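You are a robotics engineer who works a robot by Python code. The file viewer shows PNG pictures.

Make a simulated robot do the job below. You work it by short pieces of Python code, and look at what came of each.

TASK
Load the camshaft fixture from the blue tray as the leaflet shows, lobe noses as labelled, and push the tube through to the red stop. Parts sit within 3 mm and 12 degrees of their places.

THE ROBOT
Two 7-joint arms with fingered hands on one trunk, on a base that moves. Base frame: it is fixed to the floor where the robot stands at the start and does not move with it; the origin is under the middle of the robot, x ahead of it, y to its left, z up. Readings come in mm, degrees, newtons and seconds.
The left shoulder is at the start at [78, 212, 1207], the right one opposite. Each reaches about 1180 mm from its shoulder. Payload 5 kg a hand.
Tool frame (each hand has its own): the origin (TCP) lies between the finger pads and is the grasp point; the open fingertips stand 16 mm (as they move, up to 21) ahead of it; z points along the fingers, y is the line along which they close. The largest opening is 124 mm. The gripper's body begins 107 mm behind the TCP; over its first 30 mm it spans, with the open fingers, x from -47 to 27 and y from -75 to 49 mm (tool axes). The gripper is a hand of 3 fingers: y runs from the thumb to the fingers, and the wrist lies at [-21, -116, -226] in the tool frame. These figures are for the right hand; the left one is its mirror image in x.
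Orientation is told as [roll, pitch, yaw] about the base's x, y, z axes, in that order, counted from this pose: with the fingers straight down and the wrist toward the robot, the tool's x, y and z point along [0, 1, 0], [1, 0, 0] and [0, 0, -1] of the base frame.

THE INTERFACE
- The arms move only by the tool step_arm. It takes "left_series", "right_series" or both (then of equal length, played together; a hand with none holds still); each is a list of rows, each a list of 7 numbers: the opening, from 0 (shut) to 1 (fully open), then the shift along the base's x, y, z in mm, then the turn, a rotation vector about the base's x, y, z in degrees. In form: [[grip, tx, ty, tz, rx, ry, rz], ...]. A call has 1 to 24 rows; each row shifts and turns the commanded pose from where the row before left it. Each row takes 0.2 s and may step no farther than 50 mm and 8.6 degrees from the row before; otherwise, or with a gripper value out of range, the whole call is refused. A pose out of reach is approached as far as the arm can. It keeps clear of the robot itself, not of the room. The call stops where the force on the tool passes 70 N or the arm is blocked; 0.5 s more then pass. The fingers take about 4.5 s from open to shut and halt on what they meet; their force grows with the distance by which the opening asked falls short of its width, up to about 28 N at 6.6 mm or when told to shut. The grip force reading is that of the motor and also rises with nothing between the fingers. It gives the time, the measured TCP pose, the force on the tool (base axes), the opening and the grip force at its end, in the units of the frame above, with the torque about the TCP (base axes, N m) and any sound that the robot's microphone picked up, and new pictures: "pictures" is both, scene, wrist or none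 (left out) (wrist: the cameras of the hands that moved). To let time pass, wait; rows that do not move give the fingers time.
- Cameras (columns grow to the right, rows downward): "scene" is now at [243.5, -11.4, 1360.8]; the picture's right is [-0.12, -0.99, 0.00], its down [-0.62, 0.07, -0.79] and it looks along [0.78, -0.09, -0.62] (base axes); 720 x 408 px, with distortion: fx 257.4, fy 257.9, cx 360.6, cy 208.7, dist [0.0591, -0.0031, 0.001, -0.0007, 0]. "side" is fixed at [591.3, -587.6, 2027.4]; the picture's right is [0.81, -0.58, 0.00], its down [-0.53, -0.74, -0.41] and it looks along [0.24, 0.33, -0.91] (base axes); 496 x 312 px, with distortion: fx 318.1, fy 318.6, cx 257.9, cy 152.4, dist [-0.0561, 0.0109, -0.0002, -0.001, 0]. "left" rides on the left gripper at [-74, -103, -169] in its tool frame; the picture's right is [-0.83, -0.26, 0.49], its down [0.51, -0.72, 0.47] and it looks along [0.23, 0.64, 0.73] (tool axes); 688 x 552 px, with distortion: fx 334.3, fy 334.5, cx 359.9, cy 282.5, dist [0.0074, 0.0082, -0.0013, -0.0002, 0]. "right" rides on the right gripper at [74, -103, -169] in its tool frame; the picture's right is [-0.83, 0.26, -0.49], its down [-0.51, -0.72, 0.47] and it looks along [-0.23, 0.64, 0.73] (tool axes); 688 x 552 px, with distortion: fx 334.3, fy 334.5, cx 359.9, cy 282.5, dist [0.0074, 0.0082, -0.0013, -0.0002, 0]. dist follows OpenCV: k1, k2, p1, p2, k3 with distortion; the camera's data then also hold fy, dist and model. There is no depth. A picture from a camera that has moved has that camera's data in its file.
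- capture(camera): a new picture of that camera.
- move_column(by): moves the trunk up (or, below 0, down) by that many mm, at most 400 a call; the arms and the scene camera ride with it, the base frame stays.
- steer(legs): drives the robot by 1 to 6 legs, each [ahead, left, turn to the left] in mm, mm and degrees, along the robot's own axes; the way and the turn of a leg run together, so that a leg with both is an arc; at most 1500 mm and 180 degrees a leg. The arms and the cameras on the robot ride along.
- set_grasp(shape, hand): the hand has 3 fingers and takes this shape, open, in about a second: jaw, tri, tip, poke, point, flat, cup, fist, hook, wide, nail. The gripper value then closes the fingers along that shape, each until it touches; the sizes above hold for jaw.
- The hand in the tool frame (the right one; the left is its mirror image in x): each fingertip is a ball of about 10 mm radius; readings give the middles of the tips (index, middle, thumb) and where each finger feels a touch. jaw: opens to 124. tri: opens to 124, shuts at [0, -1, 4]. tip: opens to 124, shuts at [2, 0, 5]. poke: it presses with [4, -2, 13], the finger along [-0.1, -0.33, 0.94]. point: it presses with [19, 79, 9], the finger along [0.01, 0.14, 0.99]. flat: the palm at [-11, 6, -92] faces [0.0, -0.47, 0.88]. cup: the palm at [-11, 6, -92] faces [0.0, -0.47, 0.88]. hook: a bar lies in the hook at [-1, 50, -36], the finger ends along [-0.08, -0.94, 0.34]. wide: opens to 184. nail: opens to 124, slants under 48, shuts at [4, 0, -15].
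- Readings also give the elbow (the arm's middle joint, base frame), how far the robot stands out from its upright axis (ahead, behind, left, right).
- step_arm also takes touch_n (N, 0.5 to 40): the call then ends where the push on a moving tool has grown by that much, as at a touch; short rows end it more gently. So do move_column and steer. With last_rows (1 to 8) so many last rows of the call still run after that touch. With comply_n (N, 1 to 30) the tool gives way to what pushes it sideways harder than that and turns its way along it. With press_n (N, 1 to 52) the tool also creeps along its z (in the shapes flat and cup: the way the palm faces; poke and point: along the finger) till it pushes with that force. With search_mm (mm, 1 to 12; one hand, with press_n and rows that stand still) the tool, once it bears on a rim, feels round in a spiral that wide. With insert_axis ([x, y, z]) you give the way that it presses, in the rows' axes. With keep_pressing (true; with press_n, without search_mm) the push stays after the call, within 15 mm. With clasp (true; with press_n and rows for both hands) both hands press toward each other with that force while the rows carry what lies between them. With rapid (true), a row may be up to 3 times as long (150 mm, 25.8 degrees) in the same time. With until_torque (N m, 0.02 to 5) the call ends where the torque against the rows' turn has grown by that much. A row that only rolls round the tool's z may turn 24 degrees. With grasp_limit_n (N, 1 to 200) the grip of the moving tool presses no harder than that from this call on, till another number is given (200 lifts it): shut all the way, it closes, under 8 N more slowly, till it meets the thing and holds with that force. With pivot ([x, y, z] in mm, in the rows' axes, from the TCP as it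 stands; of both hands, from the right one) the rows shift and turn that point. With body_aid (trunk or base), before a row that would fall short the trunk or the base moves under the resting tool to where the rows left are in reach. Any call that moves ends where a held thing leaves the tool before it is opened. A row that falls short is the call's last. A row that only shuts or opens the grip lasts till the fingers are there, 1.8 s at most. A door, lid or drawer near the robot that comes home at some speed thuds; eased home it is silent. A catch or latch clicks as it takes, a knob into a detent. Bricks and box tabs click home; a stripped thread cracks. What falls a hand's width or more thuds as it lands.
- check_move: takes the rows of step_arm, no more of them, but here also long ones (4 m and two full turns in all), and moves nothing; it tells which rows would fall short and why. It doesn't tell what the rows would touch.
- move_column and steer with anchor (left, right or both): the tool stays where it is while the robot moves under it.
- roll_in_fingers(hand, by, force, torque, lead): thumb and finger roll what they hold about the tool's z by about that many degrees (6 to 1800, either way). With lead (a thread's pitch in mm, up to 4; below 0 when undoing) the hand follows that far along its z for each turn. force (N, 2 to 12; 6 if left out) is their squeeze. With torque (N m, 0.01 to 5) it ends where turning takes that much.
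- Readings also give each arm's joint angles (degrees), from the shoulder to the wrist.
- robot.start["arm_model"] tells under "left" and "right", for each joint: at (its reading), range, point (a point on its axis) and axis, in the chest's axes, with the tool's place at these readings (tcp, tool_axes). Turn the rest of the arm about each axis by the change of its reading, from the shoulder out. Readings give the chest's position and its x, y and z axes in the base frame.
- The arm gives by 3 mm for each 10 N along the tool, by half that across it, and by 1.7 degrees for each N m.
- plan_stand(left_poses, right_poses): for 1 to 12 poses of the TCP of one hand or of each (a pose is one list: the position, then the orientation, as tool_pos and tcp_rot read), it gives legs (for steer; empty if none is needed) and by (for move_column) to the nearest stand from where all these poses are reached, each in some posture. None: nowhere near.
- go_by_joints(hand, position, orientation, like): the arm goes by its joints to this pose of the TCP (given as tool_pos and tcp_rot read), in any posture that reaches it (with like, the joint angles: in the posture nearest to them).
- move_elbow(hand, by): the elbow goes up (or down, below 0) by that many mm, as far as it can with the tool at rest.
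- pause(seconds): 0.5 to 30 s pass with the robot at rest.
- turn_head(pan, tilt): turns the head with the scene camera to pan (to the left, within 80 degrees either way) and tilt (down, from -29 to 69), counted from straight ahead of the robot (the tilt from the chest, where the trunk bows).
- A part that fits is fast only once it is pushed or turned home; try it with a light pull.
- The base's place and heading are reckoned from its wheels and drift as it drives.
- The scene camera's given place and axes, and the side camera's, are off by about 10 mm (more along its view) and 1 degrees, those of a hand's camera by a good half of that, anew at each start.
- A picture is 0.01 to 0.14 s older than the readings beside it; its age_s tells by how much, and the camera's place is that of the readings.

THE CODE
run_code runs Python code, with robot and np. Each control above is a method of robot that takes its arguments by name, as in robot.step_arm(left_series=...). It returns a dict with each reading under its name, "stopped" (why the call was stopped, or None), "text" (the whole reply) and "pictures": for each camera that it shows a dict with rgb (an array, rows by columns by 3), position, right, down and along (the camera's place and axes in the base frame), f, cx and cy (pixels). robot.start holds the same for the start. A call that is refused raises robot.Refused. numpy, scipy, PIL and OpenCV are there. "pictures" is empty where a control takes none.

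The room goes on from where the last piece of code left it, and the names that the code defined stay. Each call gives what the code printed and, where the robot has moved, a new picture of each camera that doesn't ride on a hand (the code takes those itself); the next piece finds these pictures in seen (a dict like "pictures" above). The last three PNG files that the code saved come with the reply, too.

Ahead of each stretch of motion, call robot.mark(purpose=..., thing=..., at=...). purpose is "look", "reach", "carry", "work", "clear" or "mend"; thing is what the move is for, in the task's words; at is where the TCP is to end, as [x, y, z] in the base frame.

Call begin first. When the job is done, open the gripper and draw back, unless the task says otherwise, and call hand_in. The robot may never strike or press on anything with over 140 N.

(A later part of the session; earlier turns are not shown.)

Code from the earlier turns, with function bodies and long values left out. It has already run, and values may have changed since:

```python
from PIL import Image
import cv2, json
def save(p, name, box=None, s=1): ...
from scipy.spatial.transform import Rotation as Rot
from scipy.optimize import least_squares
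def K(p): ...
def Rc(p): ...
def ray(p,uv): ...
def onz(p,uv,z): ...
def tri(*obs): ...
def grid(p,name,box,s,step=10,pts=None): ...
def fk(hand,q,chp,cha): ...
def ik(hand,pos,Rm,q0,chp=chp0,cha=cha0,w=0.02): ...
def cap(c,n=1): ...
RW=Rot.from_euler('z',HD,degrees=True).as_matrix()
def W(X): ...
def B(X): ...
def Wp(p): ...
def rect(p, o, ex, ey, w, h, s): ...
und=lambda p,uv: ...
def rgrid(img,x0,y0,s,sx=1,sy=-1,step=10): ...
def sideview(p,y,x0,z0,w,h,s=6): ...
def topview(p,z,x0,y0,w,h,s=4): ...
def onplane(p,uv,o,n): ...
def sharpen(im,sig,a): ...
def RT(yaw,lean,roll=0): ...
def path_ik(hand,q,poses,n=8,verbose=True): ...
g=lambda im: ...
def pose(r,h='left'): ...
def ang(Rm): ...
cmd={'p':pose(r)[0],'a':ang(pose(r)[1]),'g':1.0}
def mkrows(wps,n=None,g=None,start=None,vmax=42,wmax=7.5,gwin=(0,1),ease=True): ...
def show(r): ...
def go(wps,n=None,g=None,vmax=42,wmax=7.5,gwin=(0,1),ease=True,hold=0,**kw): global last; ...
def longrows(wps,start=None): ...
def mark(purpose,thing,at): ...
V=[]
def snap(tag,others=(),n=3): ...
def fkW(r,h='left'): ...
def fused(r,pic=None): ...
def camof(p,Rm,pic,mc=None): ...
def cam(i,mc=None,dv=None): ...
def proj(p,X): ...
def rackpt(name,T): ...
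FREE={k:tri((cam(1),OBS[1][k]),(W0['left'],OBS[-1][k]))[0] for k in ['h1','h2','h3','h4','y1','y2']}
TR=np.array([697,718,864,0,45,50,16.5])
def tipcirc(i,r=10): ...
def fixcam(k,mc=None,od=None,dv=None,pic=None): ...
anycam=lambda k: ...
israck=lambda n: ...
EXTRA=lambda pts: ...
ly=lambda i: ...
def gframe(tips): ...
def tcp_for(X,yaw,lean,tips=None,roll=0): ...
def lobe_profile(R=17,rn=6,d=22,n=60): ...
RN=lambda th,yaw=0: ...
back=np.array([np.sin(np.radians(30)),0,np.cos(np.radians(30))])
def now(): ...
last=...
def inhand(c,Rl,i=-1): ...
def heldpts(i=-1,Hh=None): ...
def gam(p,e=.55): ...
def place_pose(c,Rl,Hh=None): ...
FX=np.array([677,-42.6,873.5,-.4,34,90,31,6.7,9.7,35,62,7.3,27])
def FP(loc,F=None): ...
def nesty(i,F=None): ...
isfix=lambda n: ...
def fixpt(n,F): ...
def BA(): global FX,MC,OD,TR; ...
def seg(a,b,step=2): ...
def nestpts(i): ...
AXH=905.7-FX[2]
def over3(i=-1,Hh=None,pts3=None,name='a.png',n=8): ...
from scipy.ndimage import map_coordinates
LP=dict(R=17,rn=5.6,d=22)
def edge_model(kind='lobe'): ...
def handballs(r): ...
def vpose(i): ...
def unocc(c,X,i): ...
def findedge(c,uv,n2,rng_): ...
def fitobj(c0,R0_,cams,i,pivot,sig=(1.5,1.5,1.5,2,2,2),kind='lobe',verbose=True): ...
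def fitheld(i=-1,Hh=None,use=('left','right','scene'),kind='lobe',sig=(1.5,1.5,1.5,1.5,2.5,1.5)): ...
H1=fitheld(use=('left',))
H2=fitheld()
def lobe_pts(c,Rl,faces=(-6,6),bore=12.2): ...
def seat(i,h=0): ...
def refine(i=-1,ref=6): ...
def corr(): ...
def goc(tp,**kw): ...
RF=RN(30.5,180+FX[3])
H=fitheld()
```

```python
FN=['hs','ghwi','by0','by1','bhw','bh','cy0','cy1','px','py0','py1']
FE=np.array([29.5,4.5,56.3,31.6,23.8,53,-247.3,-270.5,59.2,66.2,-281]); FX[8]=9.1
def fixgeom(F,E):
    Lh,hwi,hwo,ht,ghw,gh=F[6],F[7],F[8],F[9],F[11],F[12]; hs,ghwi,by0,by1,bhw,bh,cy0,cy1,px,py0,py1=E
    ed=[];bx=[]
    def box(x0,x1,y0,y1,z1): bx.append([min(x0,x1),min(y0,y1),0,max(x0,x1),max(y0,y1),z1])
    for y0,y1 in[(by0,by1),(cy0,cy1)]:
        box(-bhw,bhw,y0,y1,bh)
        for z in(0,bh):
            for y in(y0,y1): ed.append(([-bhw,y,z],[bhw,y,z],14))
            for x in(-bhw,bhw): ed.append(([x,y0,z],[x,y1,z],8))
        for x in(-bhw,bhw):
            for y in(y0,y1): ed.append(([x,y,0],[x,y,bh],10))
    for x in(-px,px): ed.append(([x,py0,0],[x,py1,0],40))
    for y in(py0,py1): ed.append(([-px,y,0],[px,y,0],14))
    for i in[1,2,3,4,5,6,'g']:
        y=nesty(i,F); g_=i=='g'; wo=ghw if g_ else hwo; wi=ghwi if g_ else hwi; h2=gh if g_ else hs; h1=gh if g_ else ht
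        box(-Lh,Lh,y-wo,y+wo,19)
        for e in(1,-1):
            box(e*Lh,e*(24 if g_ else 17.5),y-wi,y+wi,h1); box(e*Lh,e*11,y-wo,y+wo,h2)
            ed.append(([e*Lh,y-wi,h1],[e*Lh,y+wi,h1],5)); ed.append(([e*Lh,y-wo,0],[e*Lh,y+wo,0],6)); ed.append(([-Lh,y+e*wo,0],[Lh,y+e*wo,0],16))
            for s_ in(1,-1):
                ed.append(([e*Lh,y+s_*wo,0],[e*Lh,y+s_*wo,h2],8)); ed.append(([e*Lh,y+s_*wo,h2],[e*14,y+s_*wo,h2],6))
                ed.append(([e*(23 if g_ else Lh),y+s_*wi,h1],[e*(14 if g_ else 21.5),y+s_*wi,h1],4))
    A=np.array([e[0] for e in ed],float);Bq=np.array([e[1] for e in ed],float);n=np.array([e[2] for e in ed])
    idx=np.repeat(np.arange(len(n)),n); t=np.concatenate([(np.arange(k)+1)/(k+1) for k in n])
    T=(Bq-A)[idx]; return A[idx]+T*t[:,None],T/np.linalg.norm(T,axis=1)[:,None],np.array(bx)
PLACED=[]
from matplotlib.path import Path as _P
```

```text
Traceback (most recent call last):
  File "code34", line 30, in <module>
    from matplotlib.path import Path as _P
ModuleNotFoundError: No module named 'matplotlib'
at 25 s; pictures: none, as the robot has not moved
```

```python
HM=np.zeros((552,688),np.uint8); cv2.fillPoly(HM,[np.array([(0,220),(110,205),(200,176),(250,180),(275,210),(320,260),(365,335),(382,342),(382,370),(370,400),(325,418),(295,434),(262,430),(165,375),(105,460),(0,535)])],1)
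def locF(X,F=None):
    F=FX if F is None else F; return Rot.from_euler('z',-F[3],degrees=True).apply(np.array(X)-F[:3])
def fixvis(c,X,bx,i=None,left=False,extra=()):
    o=locF(c['position']); d=o-X; d/=np.linalg.norm(d,axis=1)[:,None]; bx=np.vstack([bx]+list(extra)+PLACED)
    t1=(bx[None,:,:3]+.15-X[:,None])/d[:,None]; t2=(bx[None,:,3:]-.15-X[:,None])/d[:,None]
    tn=np.minimum(t1,t2).max(2); tf=np.maximum(t1,t2).min(2); vis=~((tf>tn)&(tf>.3)).any(1)
    Xw=FP(X); uv=proj(c,Xw); h,w=c['rgb'].shape[:2]
    vis&=(uv[:,0]>4)&(uv[:,0]<w-5)&(uv[:,1]>4)&(uv[:,1]<h-5)&((Xw-c['position'])@c['along']>20)
    if i is not None: vis&=unocc(c,Xw,i)
    if left: vis[vis]&=HM[uv[vis,1].astype(int),uv[vis,0].astype(int)]==0
    return vis
def fixmeas(c,i=None,left=False,rg=2,extra=(),near=None):
    X,T,bx=fixgeom(FX,FE); vis=fixvis(c,X,bx,i,left,extra)
    uv=proj(c,FP(X[vis])); t2=proj(c,FP(X[vis]+.1*T[vis]))-uv; ln=np.linalg.norm(t2,axis=1); n2=np.c_[-t2[:,1],t2[:,0]]/ln[:,None]
    off,w=findedge(c,uv,n2,rg)
    # drop points with another parallel model edge within 2 px
    dd=uv[None]-uv[:,None]; dn=np.abs((dd*n2[:,None]).sum(2)); dt=np.abs(np.cross(dd,n2[:,None])); par=np.abs(n2@n2.T)>.9
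    d3=X[vis][None]-X[vis][:,None]; other=np.linalg.norm(np.cross(d3,T[vis][:,None]),axis=2)>.5
    w=w*np.where((other&par&(dn<2)&(dt<2.5)).any(1),.1,1)*np.clip(ln*10,0,1)
    if near is not None: w=w*(.15+np.exp(-((X[vis,1]-near)/60)**2))
    return vis,uv+off[:,None]*n2,n2,np.sqrt(w)
rob=lambda e: np.sign(e)*np.sqrt(2*np.log1p(e*e/2)+1e-12)
def shiftcam(c,d):
    q=dict(c); Rk=Rot.from_rotvec(d[3:],degrees=True).as_matrix()@Rc(c); q['position']=c['position']+d[:3]; q['right'],q['down'],q['along']=Rk.T; return q
def heldbox(i):
    Xl=locF(heldpts(i)); return [np.r_[Xl.min(0)-1,Xl.max(0)+1]]
V[7]['dv']=np.zeros(6)
cs=[(cam(5),5,True,()),(cam(6),6,True,()),(cam(7),7,True,()),(fixcam('R1'),None,False,()),(fixcam('S1'),None,False,()),(fixcam('R1',pic=V[7]['right']),7,False,heldbox(7)),(fixcam('S1',pic=V[7]['scene']),7,False,heldbox(7))]
DD=np.zeros((len(cs),6)); FXa,FEa=FX.copy(),FE.copy()
for it in range(4):
    dat=[fixmeas(shiftcam(c,DD[j]),i,l,2.25 if it<2 else 1.5,ex) for j,(c,i,l,ex) in enumerate(cs)]
    def f(x):
        F,E,D_=x[:13],x[13:24],x[24:].reshape(-1,6); Xw=FP(fixgeom(F,E)[0],F)
        res=[(F-FXa)/1.,(E-FEa)/1.,(D_/[.5,.5,.5,.07,.07,.07]).ravel()]
        for j,(vis,tgt,n2,w) in enumerate(dat): res.append(w*rob(((proj(shiftcam(cs[j][0],D_[j]),Xw[vis])-tgt)*n2).sum(1)/.4))
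        return np.concatenate(res)
    s=least_squares(f,np.r_[FX,FE,DD.ravel()],max_nfev=8); FX,FE,DD=s.x[:13],s.x[13:24],s.x[24:].reshape(-1,6)
print(FX,dict(zip(FN,FE.round(2).tolist())),DD,s.cost,[int((d[3]>0).sum()) for d in dat])
X,T,bx=fixgeom(FX,FE)
grid(gam(cs[2][0]),'a.png',(290,250,450,480),4.5,pts=proj(shiftcam(cs[2][0],DD[2]),FP(X[dat[2][0]])))
grid(gam(cs[0][0]),'b.png',(420,80,620,280),5,pts=proj(shiftcam(cs[0][0],DD[0]),FP(X[dat[0][0]])))
```

```text
[676.74 -43.18 873.95  -0.47  33.88  90.79  30.75   6.59   8.8   33.83  62.36   7.08  27.04] {'hs': 28.7, 'ghwi': 4.1, 'by0': 56.6, 'by1': 32.0, 'bhw': 23.61, 'bh': 53.4, 'cy0': -247.38, 'cy1': -270.85, 'px': 59.5, 'py0': 66.37, 'py1': -281.36} [[-0.05 -0.48 -0.66 -0.06 -0.05 -0.01]
 [-0.1  -0.37 -0.48 -0.1   0.02  0.02]
 [ 0.23  0.93  0.57 -0.12 -0.   -0.03]
 [-0.14  0.13 -0.11 -0.08 -0.01  0.02]
 [ 0.24 -0.17  0.28 -0.03 -0.04 -0.01]
 [-0.26  0.24  0.01 -0.04  0.    0.04]
 [ 0.13 -0.05  0.48 -0.02 -0.06 -0.01]] 356.5441655723131 [704, 502, 461, 872, 833, 798, 766]
at 25 s; pictures: a.png, b.png
```

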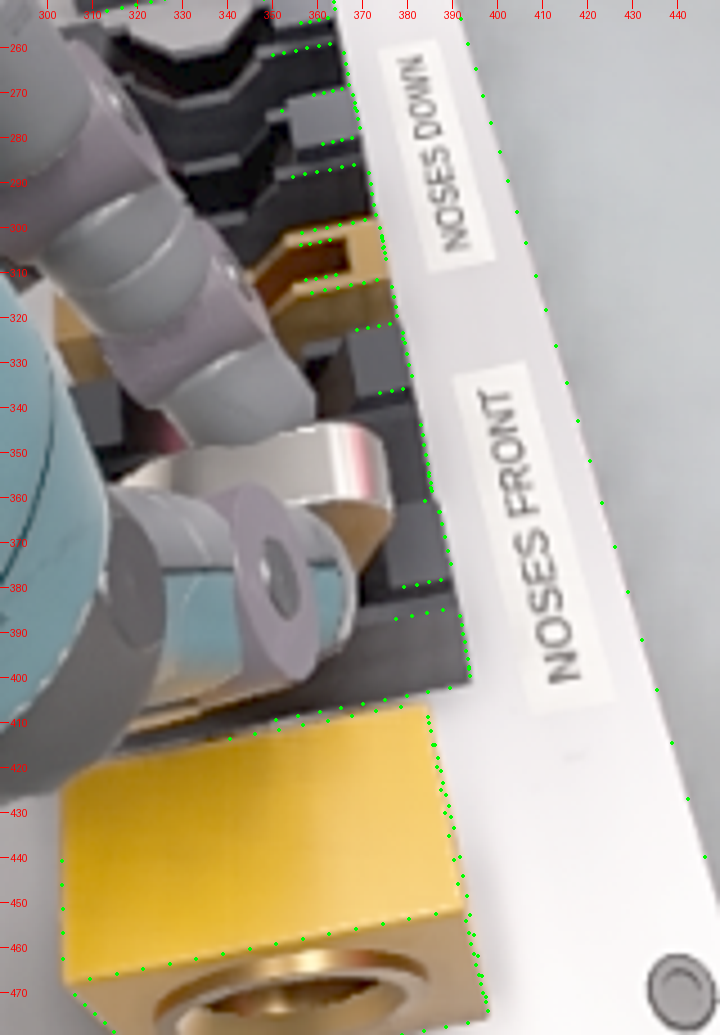

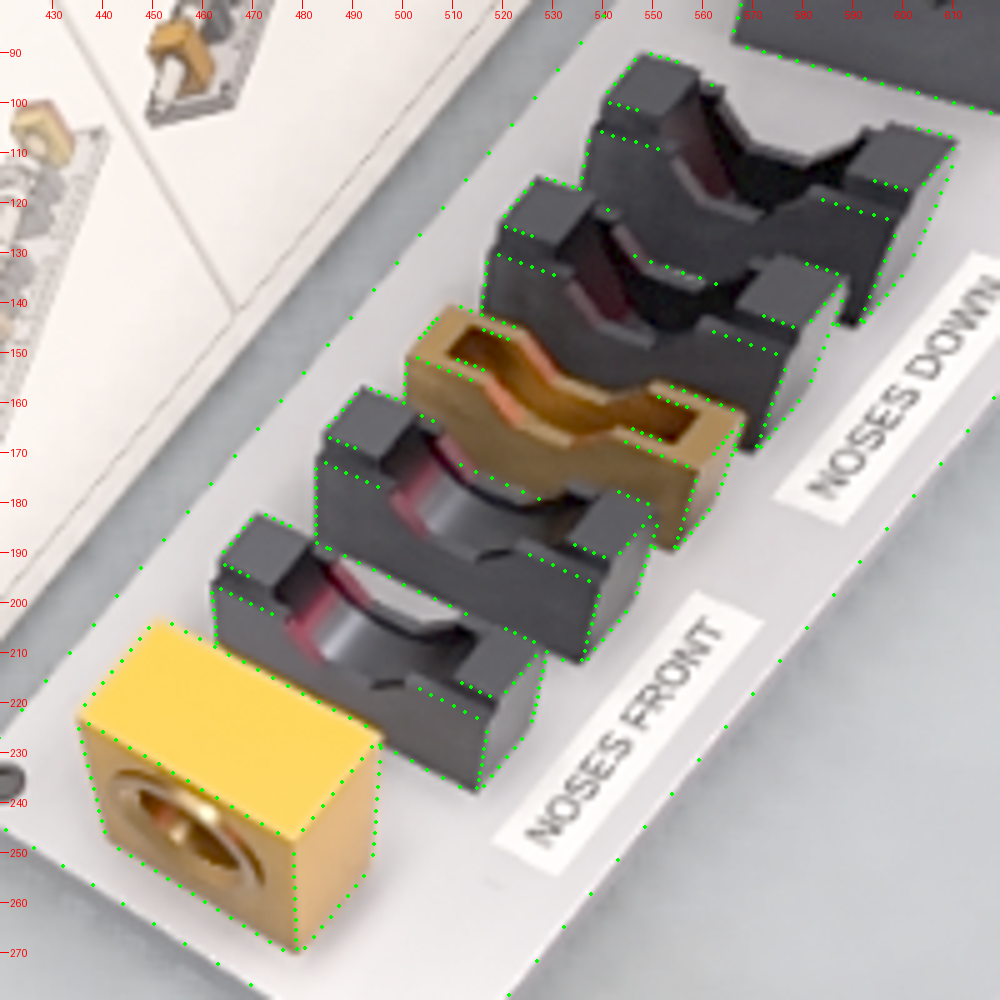

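```python
AXH=31.8
DR,DS=DD[5].copy(),DD[6].copy()
def register(i=-1,near=0,held=True):
    i=i%len(V); V[i]['dv']=np.zeros(6); out={}
    for k,mk in [('left',lambda d:cam(i,dv=d)),('right',lambda d:shiftcam(fixcam('R1',pic=V[i]['right']),DR+d)),('scene',lambda d:shiftcam(fixcam('S1',pic=V[i]['scene']),DS+d))]:
        if k not in V[i]: continue
        d=np.zeros(6)
        for it in range(3):
            vis,tgt,n2,w=fixmeas(mk(d),i,k=='left',(3 if k=='left' else 1.5) if it==0 else 1.5,heldbox(i) if held else (),near); Xw=FP(fixgeom(FX,FE)[0][vis])
            d=least_squares(lambda d:np.r_[d/[.6,.6,.6,.09,.09,.09],w*rob(((proj(mk(d),Xw)-tgt)*n2).sum(1)/.4)],d).x
        out[k]=mk(d)
        if k=='left': V[i]['dv']=d
        print('  reg',k,d,int((w>0).sum()))
    V[i]['cams']=out; return out
def fitheld(i=-1,Hh=None,kind='lobe',sig=(1,1,1,1.2,2.5,1.2),use=('left','right','scene')):
    i=i%len(V); Hh=Hh or H; p,Rm=vpose(i); C=V[i].get('cams',{'left':cam(i)})
    cams=[(C[k],rg,so) for k,rg,so in[('left',3,.15),('right',2,.2),('scene',1.5,.15)] if k in C and k in use]
    t=np.array(V[i]['r']['left_fingertips']); c1,R1_=fitobj(p+Rm@Hh[0],Rm@Hh[1],cams,i,p+Rm@(t[0]+t[2])/2,sig,kind)
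    report(c1,R1_); return Rm.T@(c1-p),Rm.T@R1_
def report(c1,R1_):
    ax=Rot.from_euler('z',-FX[3],degrees=True).apply(R1_[:,1]); ax*=np.sign(ax[1])
    print('  in fixture frame: centre',locF(c1)-[0,0,AXH],'yaw',np.degrees(-ax[0]).round(2),'roll',np.degrees(ax[2]).round(2),'nose',np.degrees(np.arctan2(R1_[2,0],R1_[0,0])).round(1))
def over3(i=-1,Hh=None,pts3=None,name='a.png',zoom=1):
    i=i%len(V); X=heldpts(i,Hh) if pts3 is None else pts3; ims=[]; C=V[i]['cams']
    for k,hw in [('left',45),('right',25),('scene',15)]:
        c=C[k]; hw=int(hw*zoom); uv=proj(c,X); m=((uv.min(0)+uv.max(0))/2).round().astype(int); box=(m[0]-hw,m[1]-hw,m[0]+hw,m[1]+hw); col=[]
        for pp in (uv,None):
            grid(gam(c,.7),'/tmp/t.bmp',box,450.01/(2*hw),pts=pp); col.append(np.array(Image.open('/tmp/t.bmp')))
        ims.append(np.vstack(col))
    save(np.hstack(ims),name)
register(near=0)
for u in [('left','right'),('left','scene'),('right','scene')]: fitheld(use=u)
H=fitheld(); over3(pts3=np.vstack([heldpts(),nestpts(1)])); print(H)
```

```text
reg left [ 0.22  0.51  0.74 -0.13  0.02 -0.04] 463
  reg right [-0.12  0.29  0.11 -0.04 -0.01 -0.  ] 800
  reg scene [0.   0.06 0.09 0.01 0.   0.  ] 773
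fit d [ 0.01  0.47  0.77 -0.07  0.14  0.06  0.01 -0.    0.01 -0.03] sd [0.19 0.15 0.25 0.57 0.86 0.45] n [76, 123] cost 28.9
  in fixture frame: centre [-0.44  0.03 13.12] yaw -0.73 roll -0.52 nose 148.8
fit d [ 0.08  0.27  0.53 -0.5   1.17 -0.77 -0.   -0.01 -0.02  0.  ] sd [0.21 0.39 0.62 0.79 1.26 0.63] n [75, 138] cost 18.8
  in fixture frame: centre [-0.63 -0.36 12.79] yaw -1.54 roll -0.98 nose 147.8
fit d [ 0.04  0.59  0.53 -0.47 -0.37  0.36 -0.01 -0.03  0.    0.  ] sd [0.42 0.33 0.74 0.75 1.53 0.73] n [125, 137] cost 15.4
  in fixture frame: centre [-0.28  0.08 12.94] yaw -0.44 roll -0.91 nose 149.3
fit d [ 0.01  0.47  0.76 -0.22  0.15  0.07  0.01 -0.    0.02 -0.04 -0.01  0.  ] sd [0.19 0.15 0.25 0.56 0.86 0.44] n [76, 123, 139] cost 32.9
  in fixture frame: centre [-0.45 -0.   13.12] yaw -0.71 roll -0.68 nose 148.8
(array([ 9.17, -1.19, 14.65]), array([[-0.98, -0.12,  0.14],
       [-0.11,  0.99,  0.1 ],
       [-0.15,  0.08, -0.98]]))
at 25 s; pictures: a.png
```

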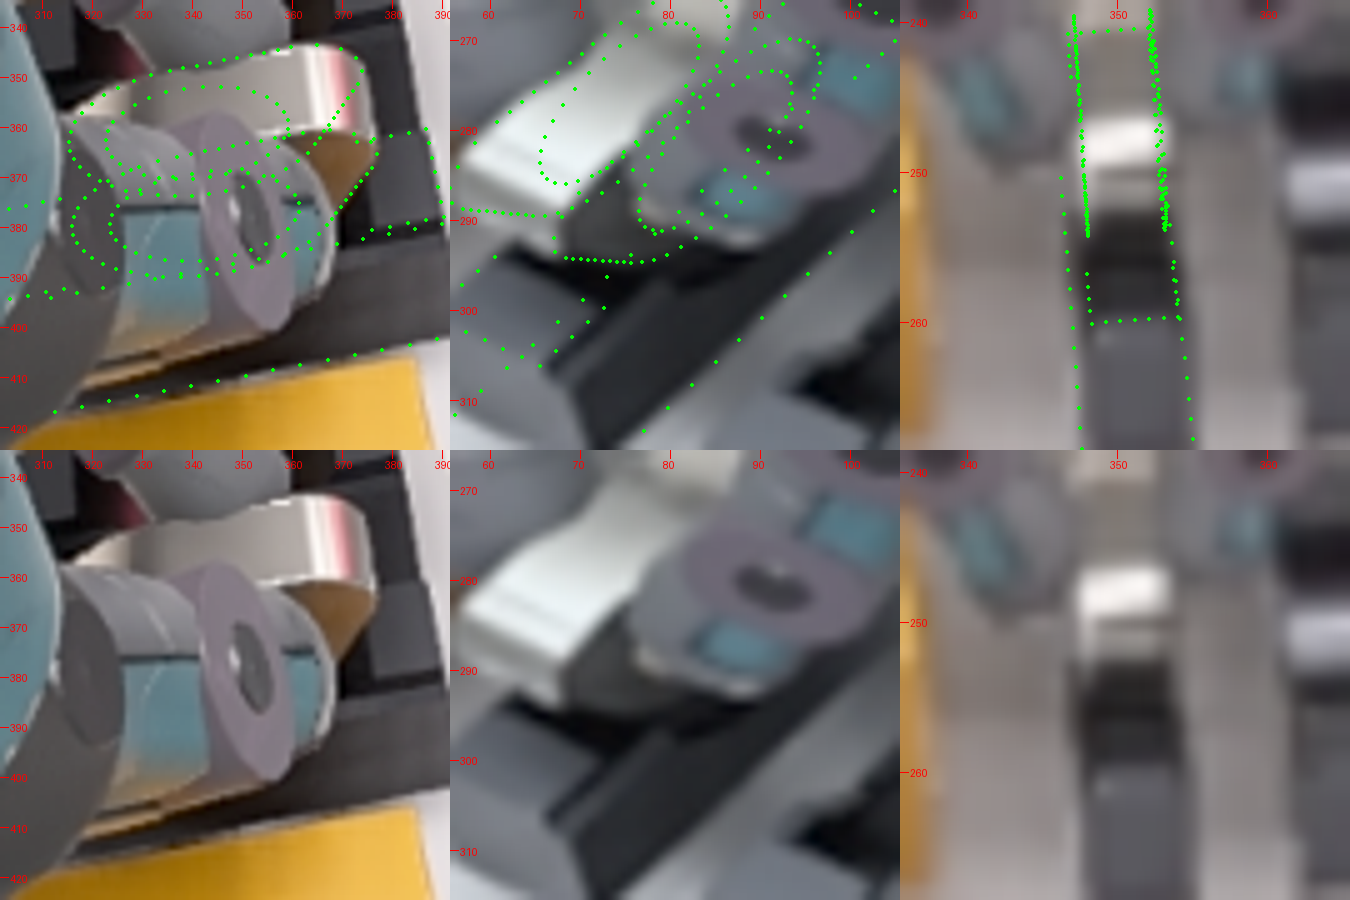

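```python
RF=RN(30.5,180+FX[3])
goc(place_pose(seat(1,0),RF),vmax=2.6,touch_n=3,hold=2)
v=snap('in1',['scene','right'],6); register(near=0); H=fitheld(); over3(pts3=np.vstack([heldpts(),nestpts(1)]))
```

```text
t 27.3 stop stopped in row 9 (left hand): the force on the tool changed by as much as was asked; the commanded pose now lies on the row's line, as far along as the tool got | p [673.71 -43.96 924.2 ] a [-81.73  21.29  -4.53] | cmd [673.71 -43.96 924.2 ] [-81.41  21.36  -4.88] | F [-0.44 -0.38  0.  ] T [-0.04  0.01 -0.01] open 3.4 gf 11.8
   tips [[-2.8, 11.0, 6.2], [12.3, -3.1, -71.2], [0.2, -14.9, 3.0]] q [108.4, 33.4, -84.2, 90.7, 117.1, -64.0, -27.2] elbow [ 490.  439. 1130.] chest z 1217.4
    left_mean force : [-1.42, -1.36, 0.53]
    left_touch : [[-2.4, 3.6, 5.2], None, [-1.7, -7.3, 3.7]]
    right_mean force : [-0.32, 0.37, 0.27]
    left joints allow a turn about the tool's z of : [130.0, -220.0]
    stopped in row 9 (left hand) : the force on the tool changed by as much as was asked; the commanded pose now lies on the row's line, as far along as the tool got
view 8 in1
  reg left [ 0.19  0.32  0.2  -0.11  0.02 -0.  ] 563
  reg right [-0.29  0.16  0.26 -0.03 -0.   -0.01] 787
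  reg scene [-0.05  0.06  0.13  0.    0.   -0.01] 764
fit d [-0.21  0.05  0.41  0.12 -0.57  0.25  0.03 -0.01  0.08 -0.05 -0.05 -0.  ] sd [0.2  0.15 0.26 0.7  0.91 0.41] n [68, 115, 81] cost 22.8
  in fixture frame: centre [-0.03  0.45  1.22] yaw 0.0 roll 0.3 nose 150.4
at 27 s; pictures: scene, side, a.png
```

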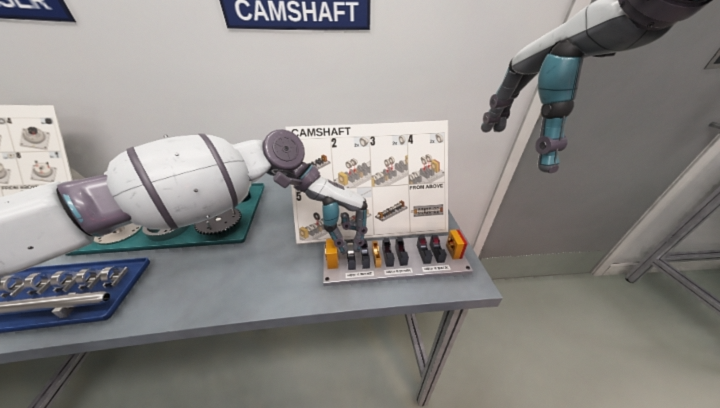

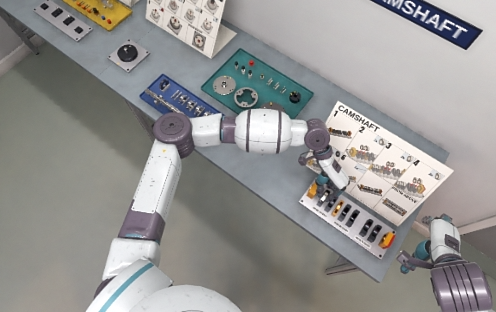

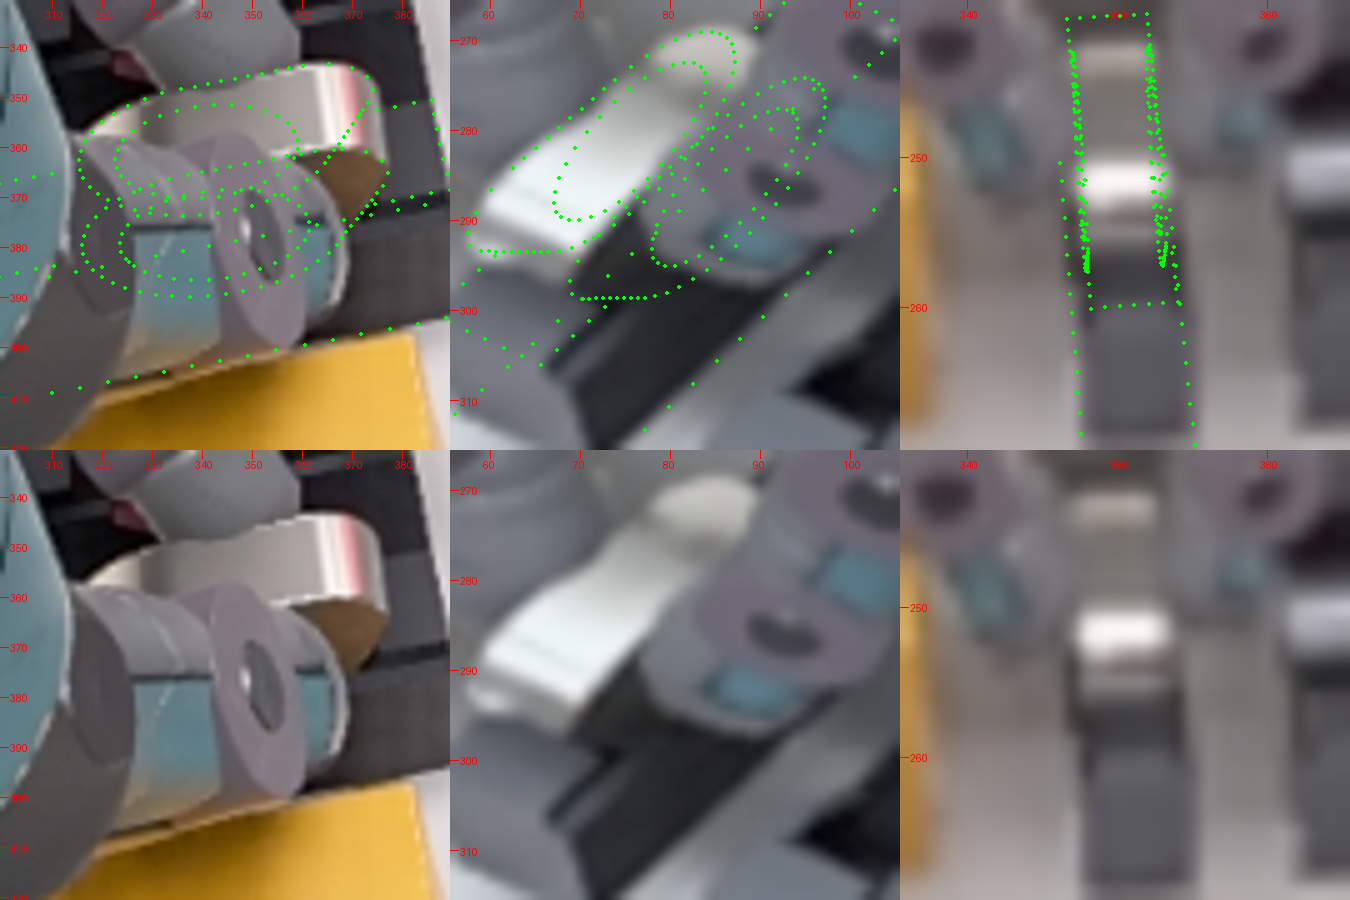

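```python
HF=H
TIP12=[[-2.8,11,6.2],[.2,-14.9,3.0]]
def lobe_c(i): return rackpt(f'{i}Lf',TR)/2+rackpt(f'{i}Rn',TR)/2+[-4,0,9.7]
def release(dy=-1.2,w=13):
    global last
    g=w/124; d=RW@[0,dy,.6]
    last=robot.step_arm(left_series=[[g,0,0,0,0,0,0],[g,*d,0,0,0]]); cmd['g']=g; cmd['p']=cmd['p']+[0,dy,.6]; show(last)
mark('clear','lobe 1',cmd['p']+[0,0,60])
release()
p0,a0=cmd['p'].copy(),cmd['a'].copy()
go([(p0+[0,0,45],a0)],vmax=14)
v=snap('rel1',['scene','right'],6); C=register(near=0,held=False)
def checkplaced(i,Rl,kind='lobe',use=('left','right','scene')):
    C=V[-1]['cams']; c1,R1_=fitobj(seat(i),Rl,[(C[k],rg,.15) for k,rg in[('left',3),('right',2),('scene',1.5)] if k in use and k in C],len(V)-1,seat(i),(2,1,2,2,6,2),kind); report(c1,R1_); return c1,R1_
checkplaced(1,RF); over3(pts3=lobe_pts(seat(1),RN(30,180+FX[3])))
```

```text
t 29.0 stop None | p [673.39 -46.27 924.2 ] a [-81.74  21.2   -4.52] | cmd [673.71 -45.16 924.8 ] [-81.41  21.36  -4.88] | F [ 0.98 -3.15  1.  ] T [ 0.04 -0.02 -0.02] open 12.3 gf 0.0
   tips [[-3.1, 15.0, 6.1], [12.3, -3.1, -71.2], [-1.4, -19.7, 3.2]] q [108.5, 33.2, -84.2, 90.6, 117.1, -64.0, -27.0] elbow [ 491.  437. 1129.] chest z 1216.6
    left_touch : [None, None, [2.3, -34.3, -4.5]]
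    left joints allow a turn about the tool's z of : [130.0, -220.0]
t 30.5 stop None | p [674.92 -44.76 969.6 ] a [-81.74  21.28  -4.63] | cmd [673.71 -45.16 969.8 ] [-81.41  21.36  -4.88] | F [0.28 0.22 0.2 ] T [-0.02 -0.03 -0.02] open 16.0 gf 0.1
   tips [[-2.2, 15.8, 5.5], [12.9, -4.0, -57.3], [0.1, -17.7, 3.1]] q [111.1, 33.5, -82.9, 91.4, 118.5, -66.1, -24.9] elbow [ 491.  443. 1151.] chest z 1217.5
    left joints allow a turn about the tool's z of : [130.0, -220.0]
view 9 rel1
  reg left [-0.17  0.22  0.81 -0.13 -0.02  0.04] 578
  reg right [-0.24  0.44  0.01 -0.05  0.   -0.01] 832
  reg scene [ 0.    0.03  0.24 -0.01 -0.02 -0.01] 822
fit d [  0.26  -0.45   2.42  -0.61 -11.36  -0.65  -0.04  -0.05  -0.03   0.03  -0.09   0.01] sd [0.21 0.12 0.39 0.4  1.41 0.49] n [95, 156, 103] cost 40.1
  in fixture frame: centre [ 0.26 -0.45  2.42] yaw -0.7 roll -0.45 nose 160.9
at 30 s; pictures: scene, side, a.png
```

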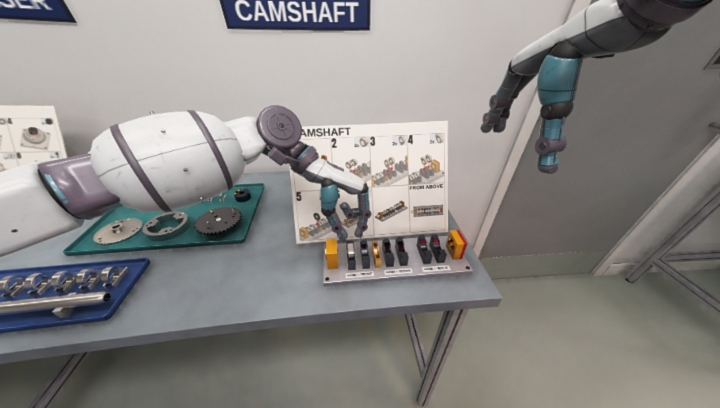

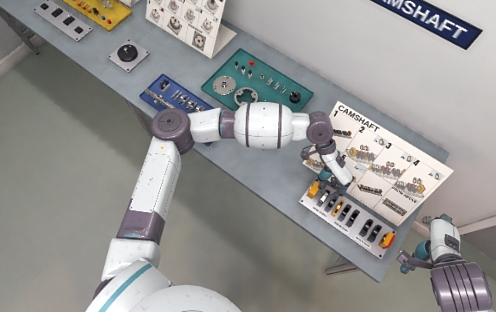

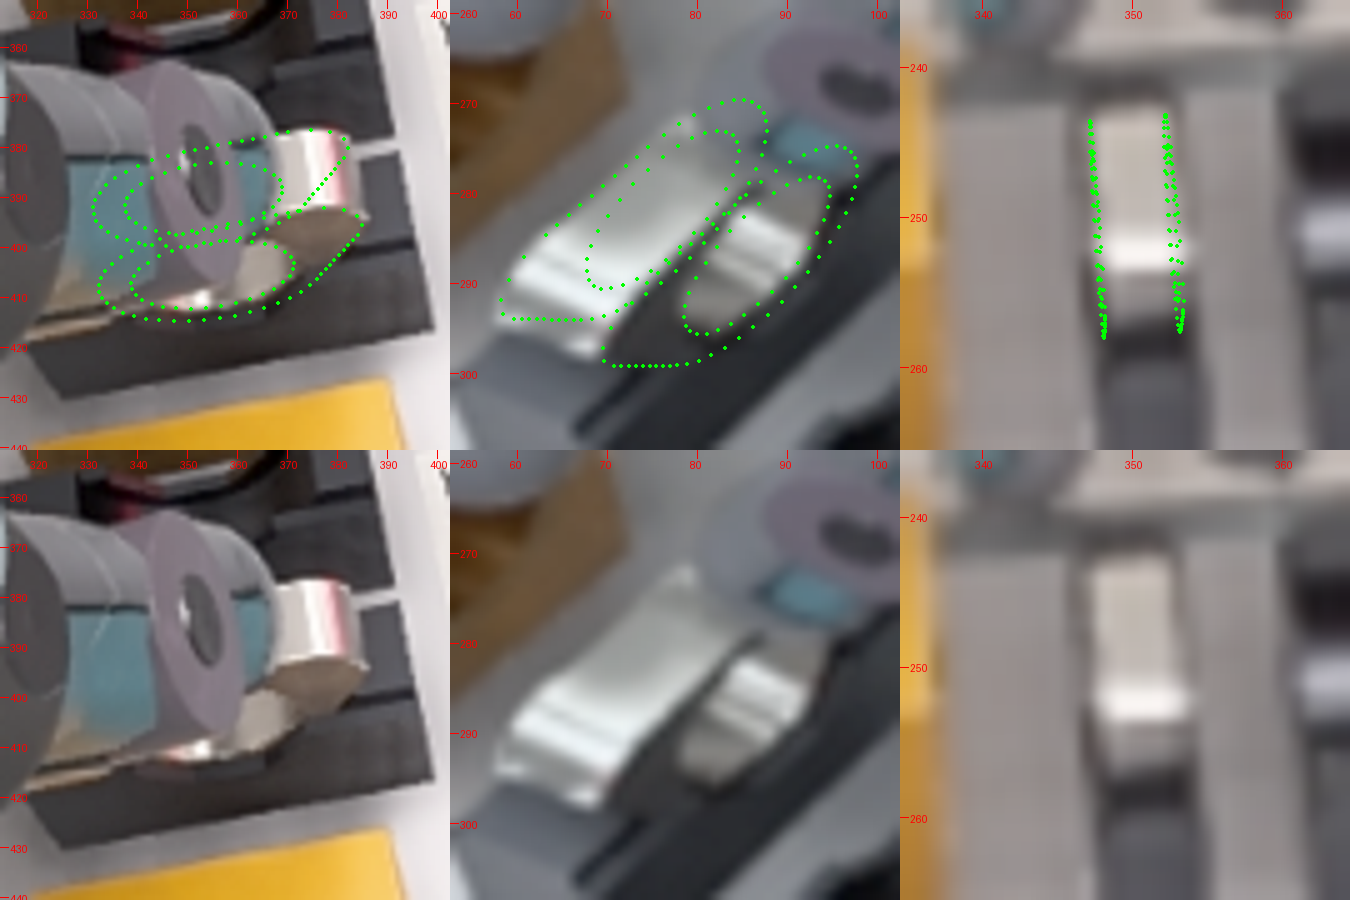

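```python
_un=unocc
def unocc2(c,X,i):
    ok=_un(c,X,i); Xl=locF(X)
    if abs(Xl[:,1].mean()+100)<200 and Xl[:,2].mean()<60:
        bx=fixgeom(FX,FE)[2].copy(); bx=bx[bx[:,5]>20]
        for b in bx:   # only solid parts: shoulders and blocks
            if b[5]<40:
                if b[0]>0: b[0]=max(b[0],17)
                else: b[3]=min(b[3],-17)
        d=locF(c['position'])-Xl; d/=np.linalg.norm(d,axis=1)[:,None]
        pb=[b for b in PLACED if abs((b[1]+b[4])/2-Xl[:,1].mean())>8]; bx=np.vstack([bx]+pb)
        t1=(bx[None,:,:3]-1-Xl[:,None])/d[:,None]; t2=(bx[None,:,3:]+1-Xl[:,None])/d[:,None]
        tn=np.minimum(t1,t2).max(2); tf=np.maximum(t1,t2).min(2); ok&=~((tf>tn)&(tf>0)).any(1)
        ok&=Xl[:,2]>np.minimum(29.5,20+np.maximum(0,np.abs(Xl[:,0])-5.5)*1.2)
    return ok
def fitobj(c0,R0_,cams,i,pivot,sig=(1.5,1.5,1.5,2,2,2),kind='lobe',verbose=True):
    Xm,Tm,Nm,Sg=edge_model(kind); x=np.zeros(6+2*len(cams))
    def ps(x):
        dR=Rot.from_rotvec(x[3:6],degrees=True).as_matrix(); return pivot+dR@(c0-pivot)+x[:3],dR@R0_
    for it in range(5):
        c1,R1_=ps(x); dat=[]
        for c,rg,so in cams:
            X=Xm@R1_.T+c1; d=c['position']-X; d/=np.linalg.norm(d,axis=1)[:,None]
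            vis=((Sg*(d@R1_[:,1])>.15)|(((Nm@R1_.T)*d).sum(1)>.1))&unocc2(c,X,i)
            uv=proj(c,X[vis]); t2=proj(c,X[vis]+.1*Tm[vis]@R1_.T)-uv; ln=np.linalg.norm(t2,axis=1); n2=np.c_[-t2[:,1],t2[:,0]]/ln[:,None]
            off,w=findedge(c,uv,n2,rg if it<2 else max(1.25,rg/2)) if vis.any() else (np.zeros(0),np.zeros(0)); dat.append((vis,uv+off[:,None]*n2,n2,np.sqrt(w*np.clip(ln*10/2,0,1))))
        def f(x):
            c1,R1_=ps(x); res=[x[:6]/sig]
            for j,((c,rg,so),(vis,tgt,n2,w)) in enumerate(zip(cams,dat)):
                o=x[6+2*j:8+2*j]; res+=[w*rob(((proj(c,Xm[vis]@R1_.T+c1)+o-tgt)*n2).sum(1)/.5),o/so]
            return np.concatenate(res)
        s=least_squares(f,x); x=s.x
    if verbose: print('  fit d',x[:6],'sd',np.sqrt(np.diag(np.linalg.inv(s.jac.T@s.jac)))[:6],'n',[int((d[3]>0).sum()) for d in dat],'cost',round(s.cost,1))
    return ps(x)
checkplaced(1,RF)
def addplaced(i,Rl):
    Xl=locF(lobe_pts(seat(i),Rl)); PLACED.append(np.r_[Xl.min(0),Xl.max(0)])
addplaced(1,RF)
pinF=np.array([15.9,0,1.6]); pin=lobe_c(2)+pinF
mark('reach','lobe 2',tcp_for(pin,90+TR[3],40)[0])
tp=tcp_for(pin+26*back,90+TR[3],40); tp=(tp[0]+[1.2,1,-1.6],tp[1])
wps=[([660,150,1000],(-28,16,-1)),([700,480,1000],(52,29,4)),(tp[0]+[6,-6,35],tp[1]-[4,1,0]),tp]
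rows,_=mkrows(wps,g=21/124); print(len(rows),robot.check_move(left_series=longrows(wps))['text'])
go(wps,g=21/124,vmax=42,wmax=7.8)
v=snap('near2',['right','scene'],6); c=cam(len(V)-1)
C={'right':shiftcam(fixcam('R1',pic=v['right']),DR)}; v['cams']=C; c1,R1_=checkplaced(1,RF)
grid(gam(C['right']),'a.png',(45,255,120,325),12,pts=proj(C['right'],lobe_pts(seat(1),RN(30,180+FX[3]))))
def traylobe(i):
    c=cam(len(V)-1); c1,R1_=fitobj(lobe_c(i),RN(-30,TR[3]),[(c,3,.01)],len(V)-1,lobe_c(i),(1.2,.7,.7,.3,.3,.3)); return c1,R1_
c1,R1_=traylobe(2); print(c1,lobe_c(2))
grid(c,'b.png',(290,300,440,480),5.5,pts=proj(c,lobe_pts(c1,R1_)))
```

```text
fit d [-0.57  0.21  0.12 -0.51 -1.68  1.49] sd [0.29 0.16 0.44 0.56 1.72 0.54] n [51, 113, 106] cost 13.7
  in fixture frame: centre [-0.57  0.21  0.12] yaw 1.49 roll -0.52 nose 151.2
27 every row is in reach
left fingertips at the last pose, as now bent (base frame): [[806.0, 210.0, 907.0], [842.0, 192.0, 961.0], [816.0, 178.0, 904.0]]
t 36.8 stop None | p [726.36 661.42 908.6 ] a [90.13 39.92  8.72] | cmd [725.82 660.16 909.99] [90.28 39.99  9.15] | F [0.15 0.79 0.2 ] T [-0.01  0.   -0.03] open 22.9 gf 0.0
   tips [[-1.0, 19.8, 5.1], [12.7, -4.5, -56.5], [0.8, -21.3, 2.8]] q [122.2, 45.9, -116.5, 55.1, 63.2, -112.8, 83.6] elbow [ 433.  528. 1208.] chest z 1216.7
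    left joints allow a turn about the tool's z of : [140.0, -30.0]
view 10 near2
  fit d [ 0.24  0.01  0.15 -0.76 -2.56  0.42] sd [0.66 0.58 1.46 0.67 2.14 0.68] n [149] cost 4.7
  in fixture frame: centre [0.24 0.02 0.15] yaw 0.4 roll -0.75 nose 152.1
  fit d [-2.65  0.23  1.72  0.08 -0.03  0.18] sd [0.64 0.39 0.36 0.28 0.29 0.25] n [99] cost 21.5
[691.11 658.17 884.58] [693.76 657.94 882.86]
at 37 s; pictures: scene, side, a.png, b.png
```

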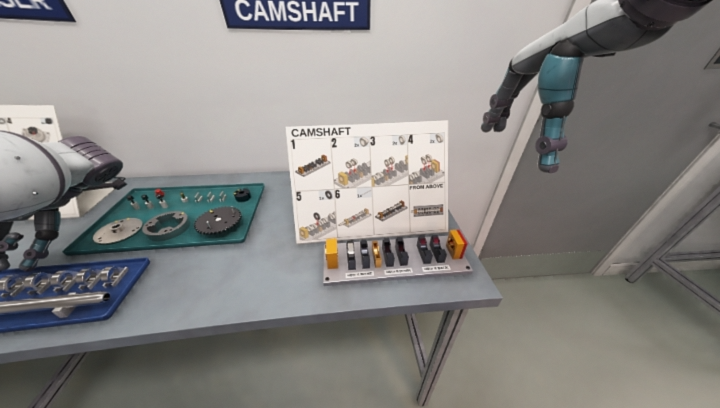

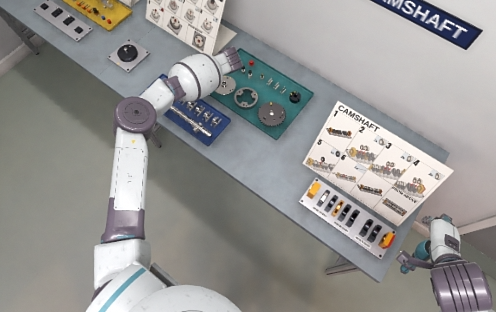

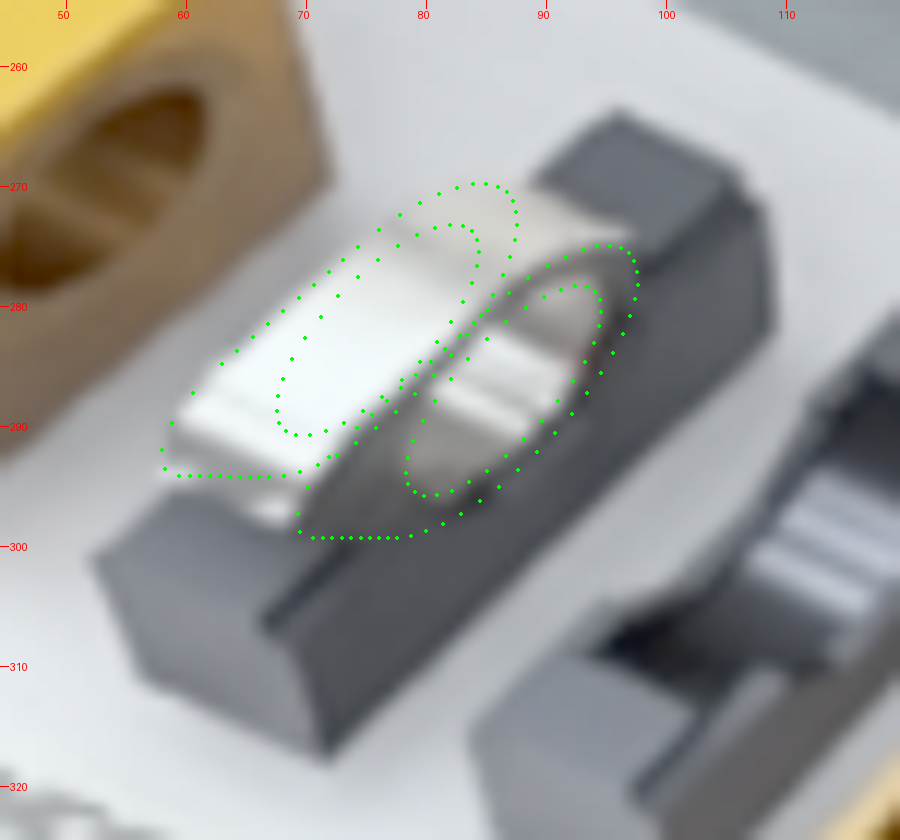

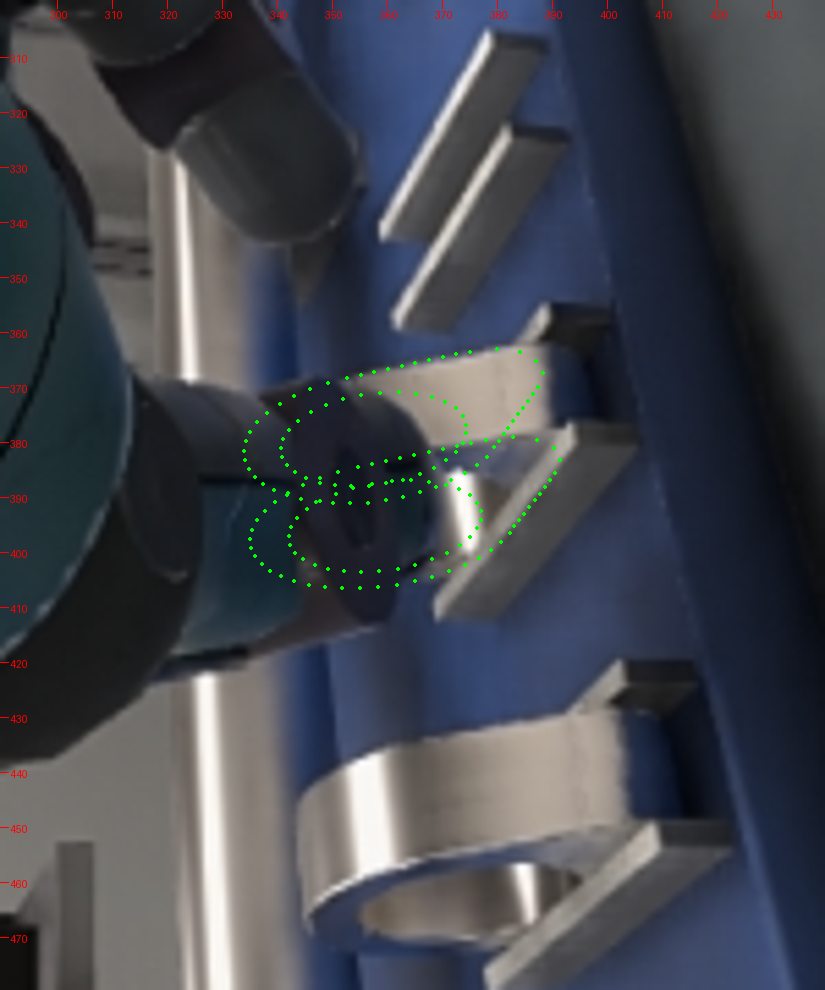

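```python
LEFT=[2,3,4,5,6]
RTR=lambda: Rot.from_euler('z',TR[3],degrees=True).as_matrix()
def trayedges():
    ed=[];bx=[];Lh=TR[5]/2
    for i in range(6):
        for s_ in(1,-1):
            y=-TR[4]*i+s_*TR[6]/2; bx.append([-Lh,y-1.5,-8,Lh,y+1.5,0])
            for e in(1,-1):
                ed+=[([-Lh,y+e*1.5,0],[Lh,y+e*1.5,0],10),([e*Lh,y-1.5,0],[e*Lh,y+1.5,0],3)]
    for i in LEFT:
        y=-TR[4]*(i-1); bx+=[[-21,y-6.5,0,8,y+6.5,27],[0,y-6.5,0,15,y+6.5,17],[0,y-6.5,0,20,y+6.5,8]]
    A=np.array([e[0] for e in ed],float);Bq=np.array([e[1] for e in ed],float);n=np.array([e[2] for e in ed])
    idx=np.repeat(np.arange(len(n)),n); t=np.concatenate([(np.arange(k)+1)/(k+1) for k in n]); T=(Bq-A)[idx]
    return A[idx]+T*t[:,None],T/np.linalg.norm(T,axis=1)[:,None],np.array(bx,float)
def regtray(near,i=-1):
    i=i%len(V); V[i]['dv']=np.zeros(6); X,T,bx=trayedges(); Rr_=RTR(); Xw=X@Rr_.T+TR[:3]; c=cam(i)
    d=(c['position']-TR[:3])@Rr_-X; d/=np.linalg.norm(d,axis=1)[:,None]
    t1=(bx[None,:,:3]+.1-X[:,None])/d[:,None]; t2=(bx[None,:,3:]-.1-X[:,None])/d[:,None]
    tn=np.minimum(t1,t2).max(2); tf=np.maximum(t1,t2).min(2); vis=~((tf>tn)&(tf>.3)).any(1)&unocc(c,Xw,i); uv=proj(c,Xw)
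    vis&=(uv[:,0]>4)&(uv[:,0]<683)&(uv[:,1]>4)&(uv[:,1]<547)&((Xw-c['position'])@c['along']>20); vis[vis]&=HM[uv[vis,1].astype(int),uv[vis,0].astype(int)]==0
    Xw=Xw[vis];Tw=T[vis]@Rr_.T; dv=np.zeros(6); wn=.2+np.exp(-((X[vis,1]+TR[4]*(near-1))/60)**2)
    for it in range(4):
        c=cam(i,dv=dv); uv=proj(c,Xw); t2=proj(c,Xw+.1*Tw)-uv; n2=np.c_[-t2[:,1],t2[:,0]]/np.linalg.norm(t2,axis=1)[:,None]
        off,w=findedge(c,uv,n2,2.25 if it<2 else 1.5); tgt=uv+off[:,None]*n2
        dv=least_squares(lambda d:np.r_[d/[.8,.8,.8,.09,.09,.09],np.sqrt(w*wn)*rob(((proj(cam(i,dv=d),Xw)-tgt)*n2).sum(1)/.4)],dv).x
    V[i]['dv']=dv; print('  regtray',dv,int((w>0).sum())); return Xw
Xw=regtray(2); c=cam(len(V)-1)
grid(c,'b.png',(290,290,440,490),5.5,pts=proj(c,np.vstack([Xw]+[lobe_pts(lobe_c(k),RN(-30,TR[3])) for k in(2,3)])))
```

```text
regtray [-0.8   0.75  0.76 -0.01 -0.03 -0.  ] 99
at 37 s; pictures: b.png
```

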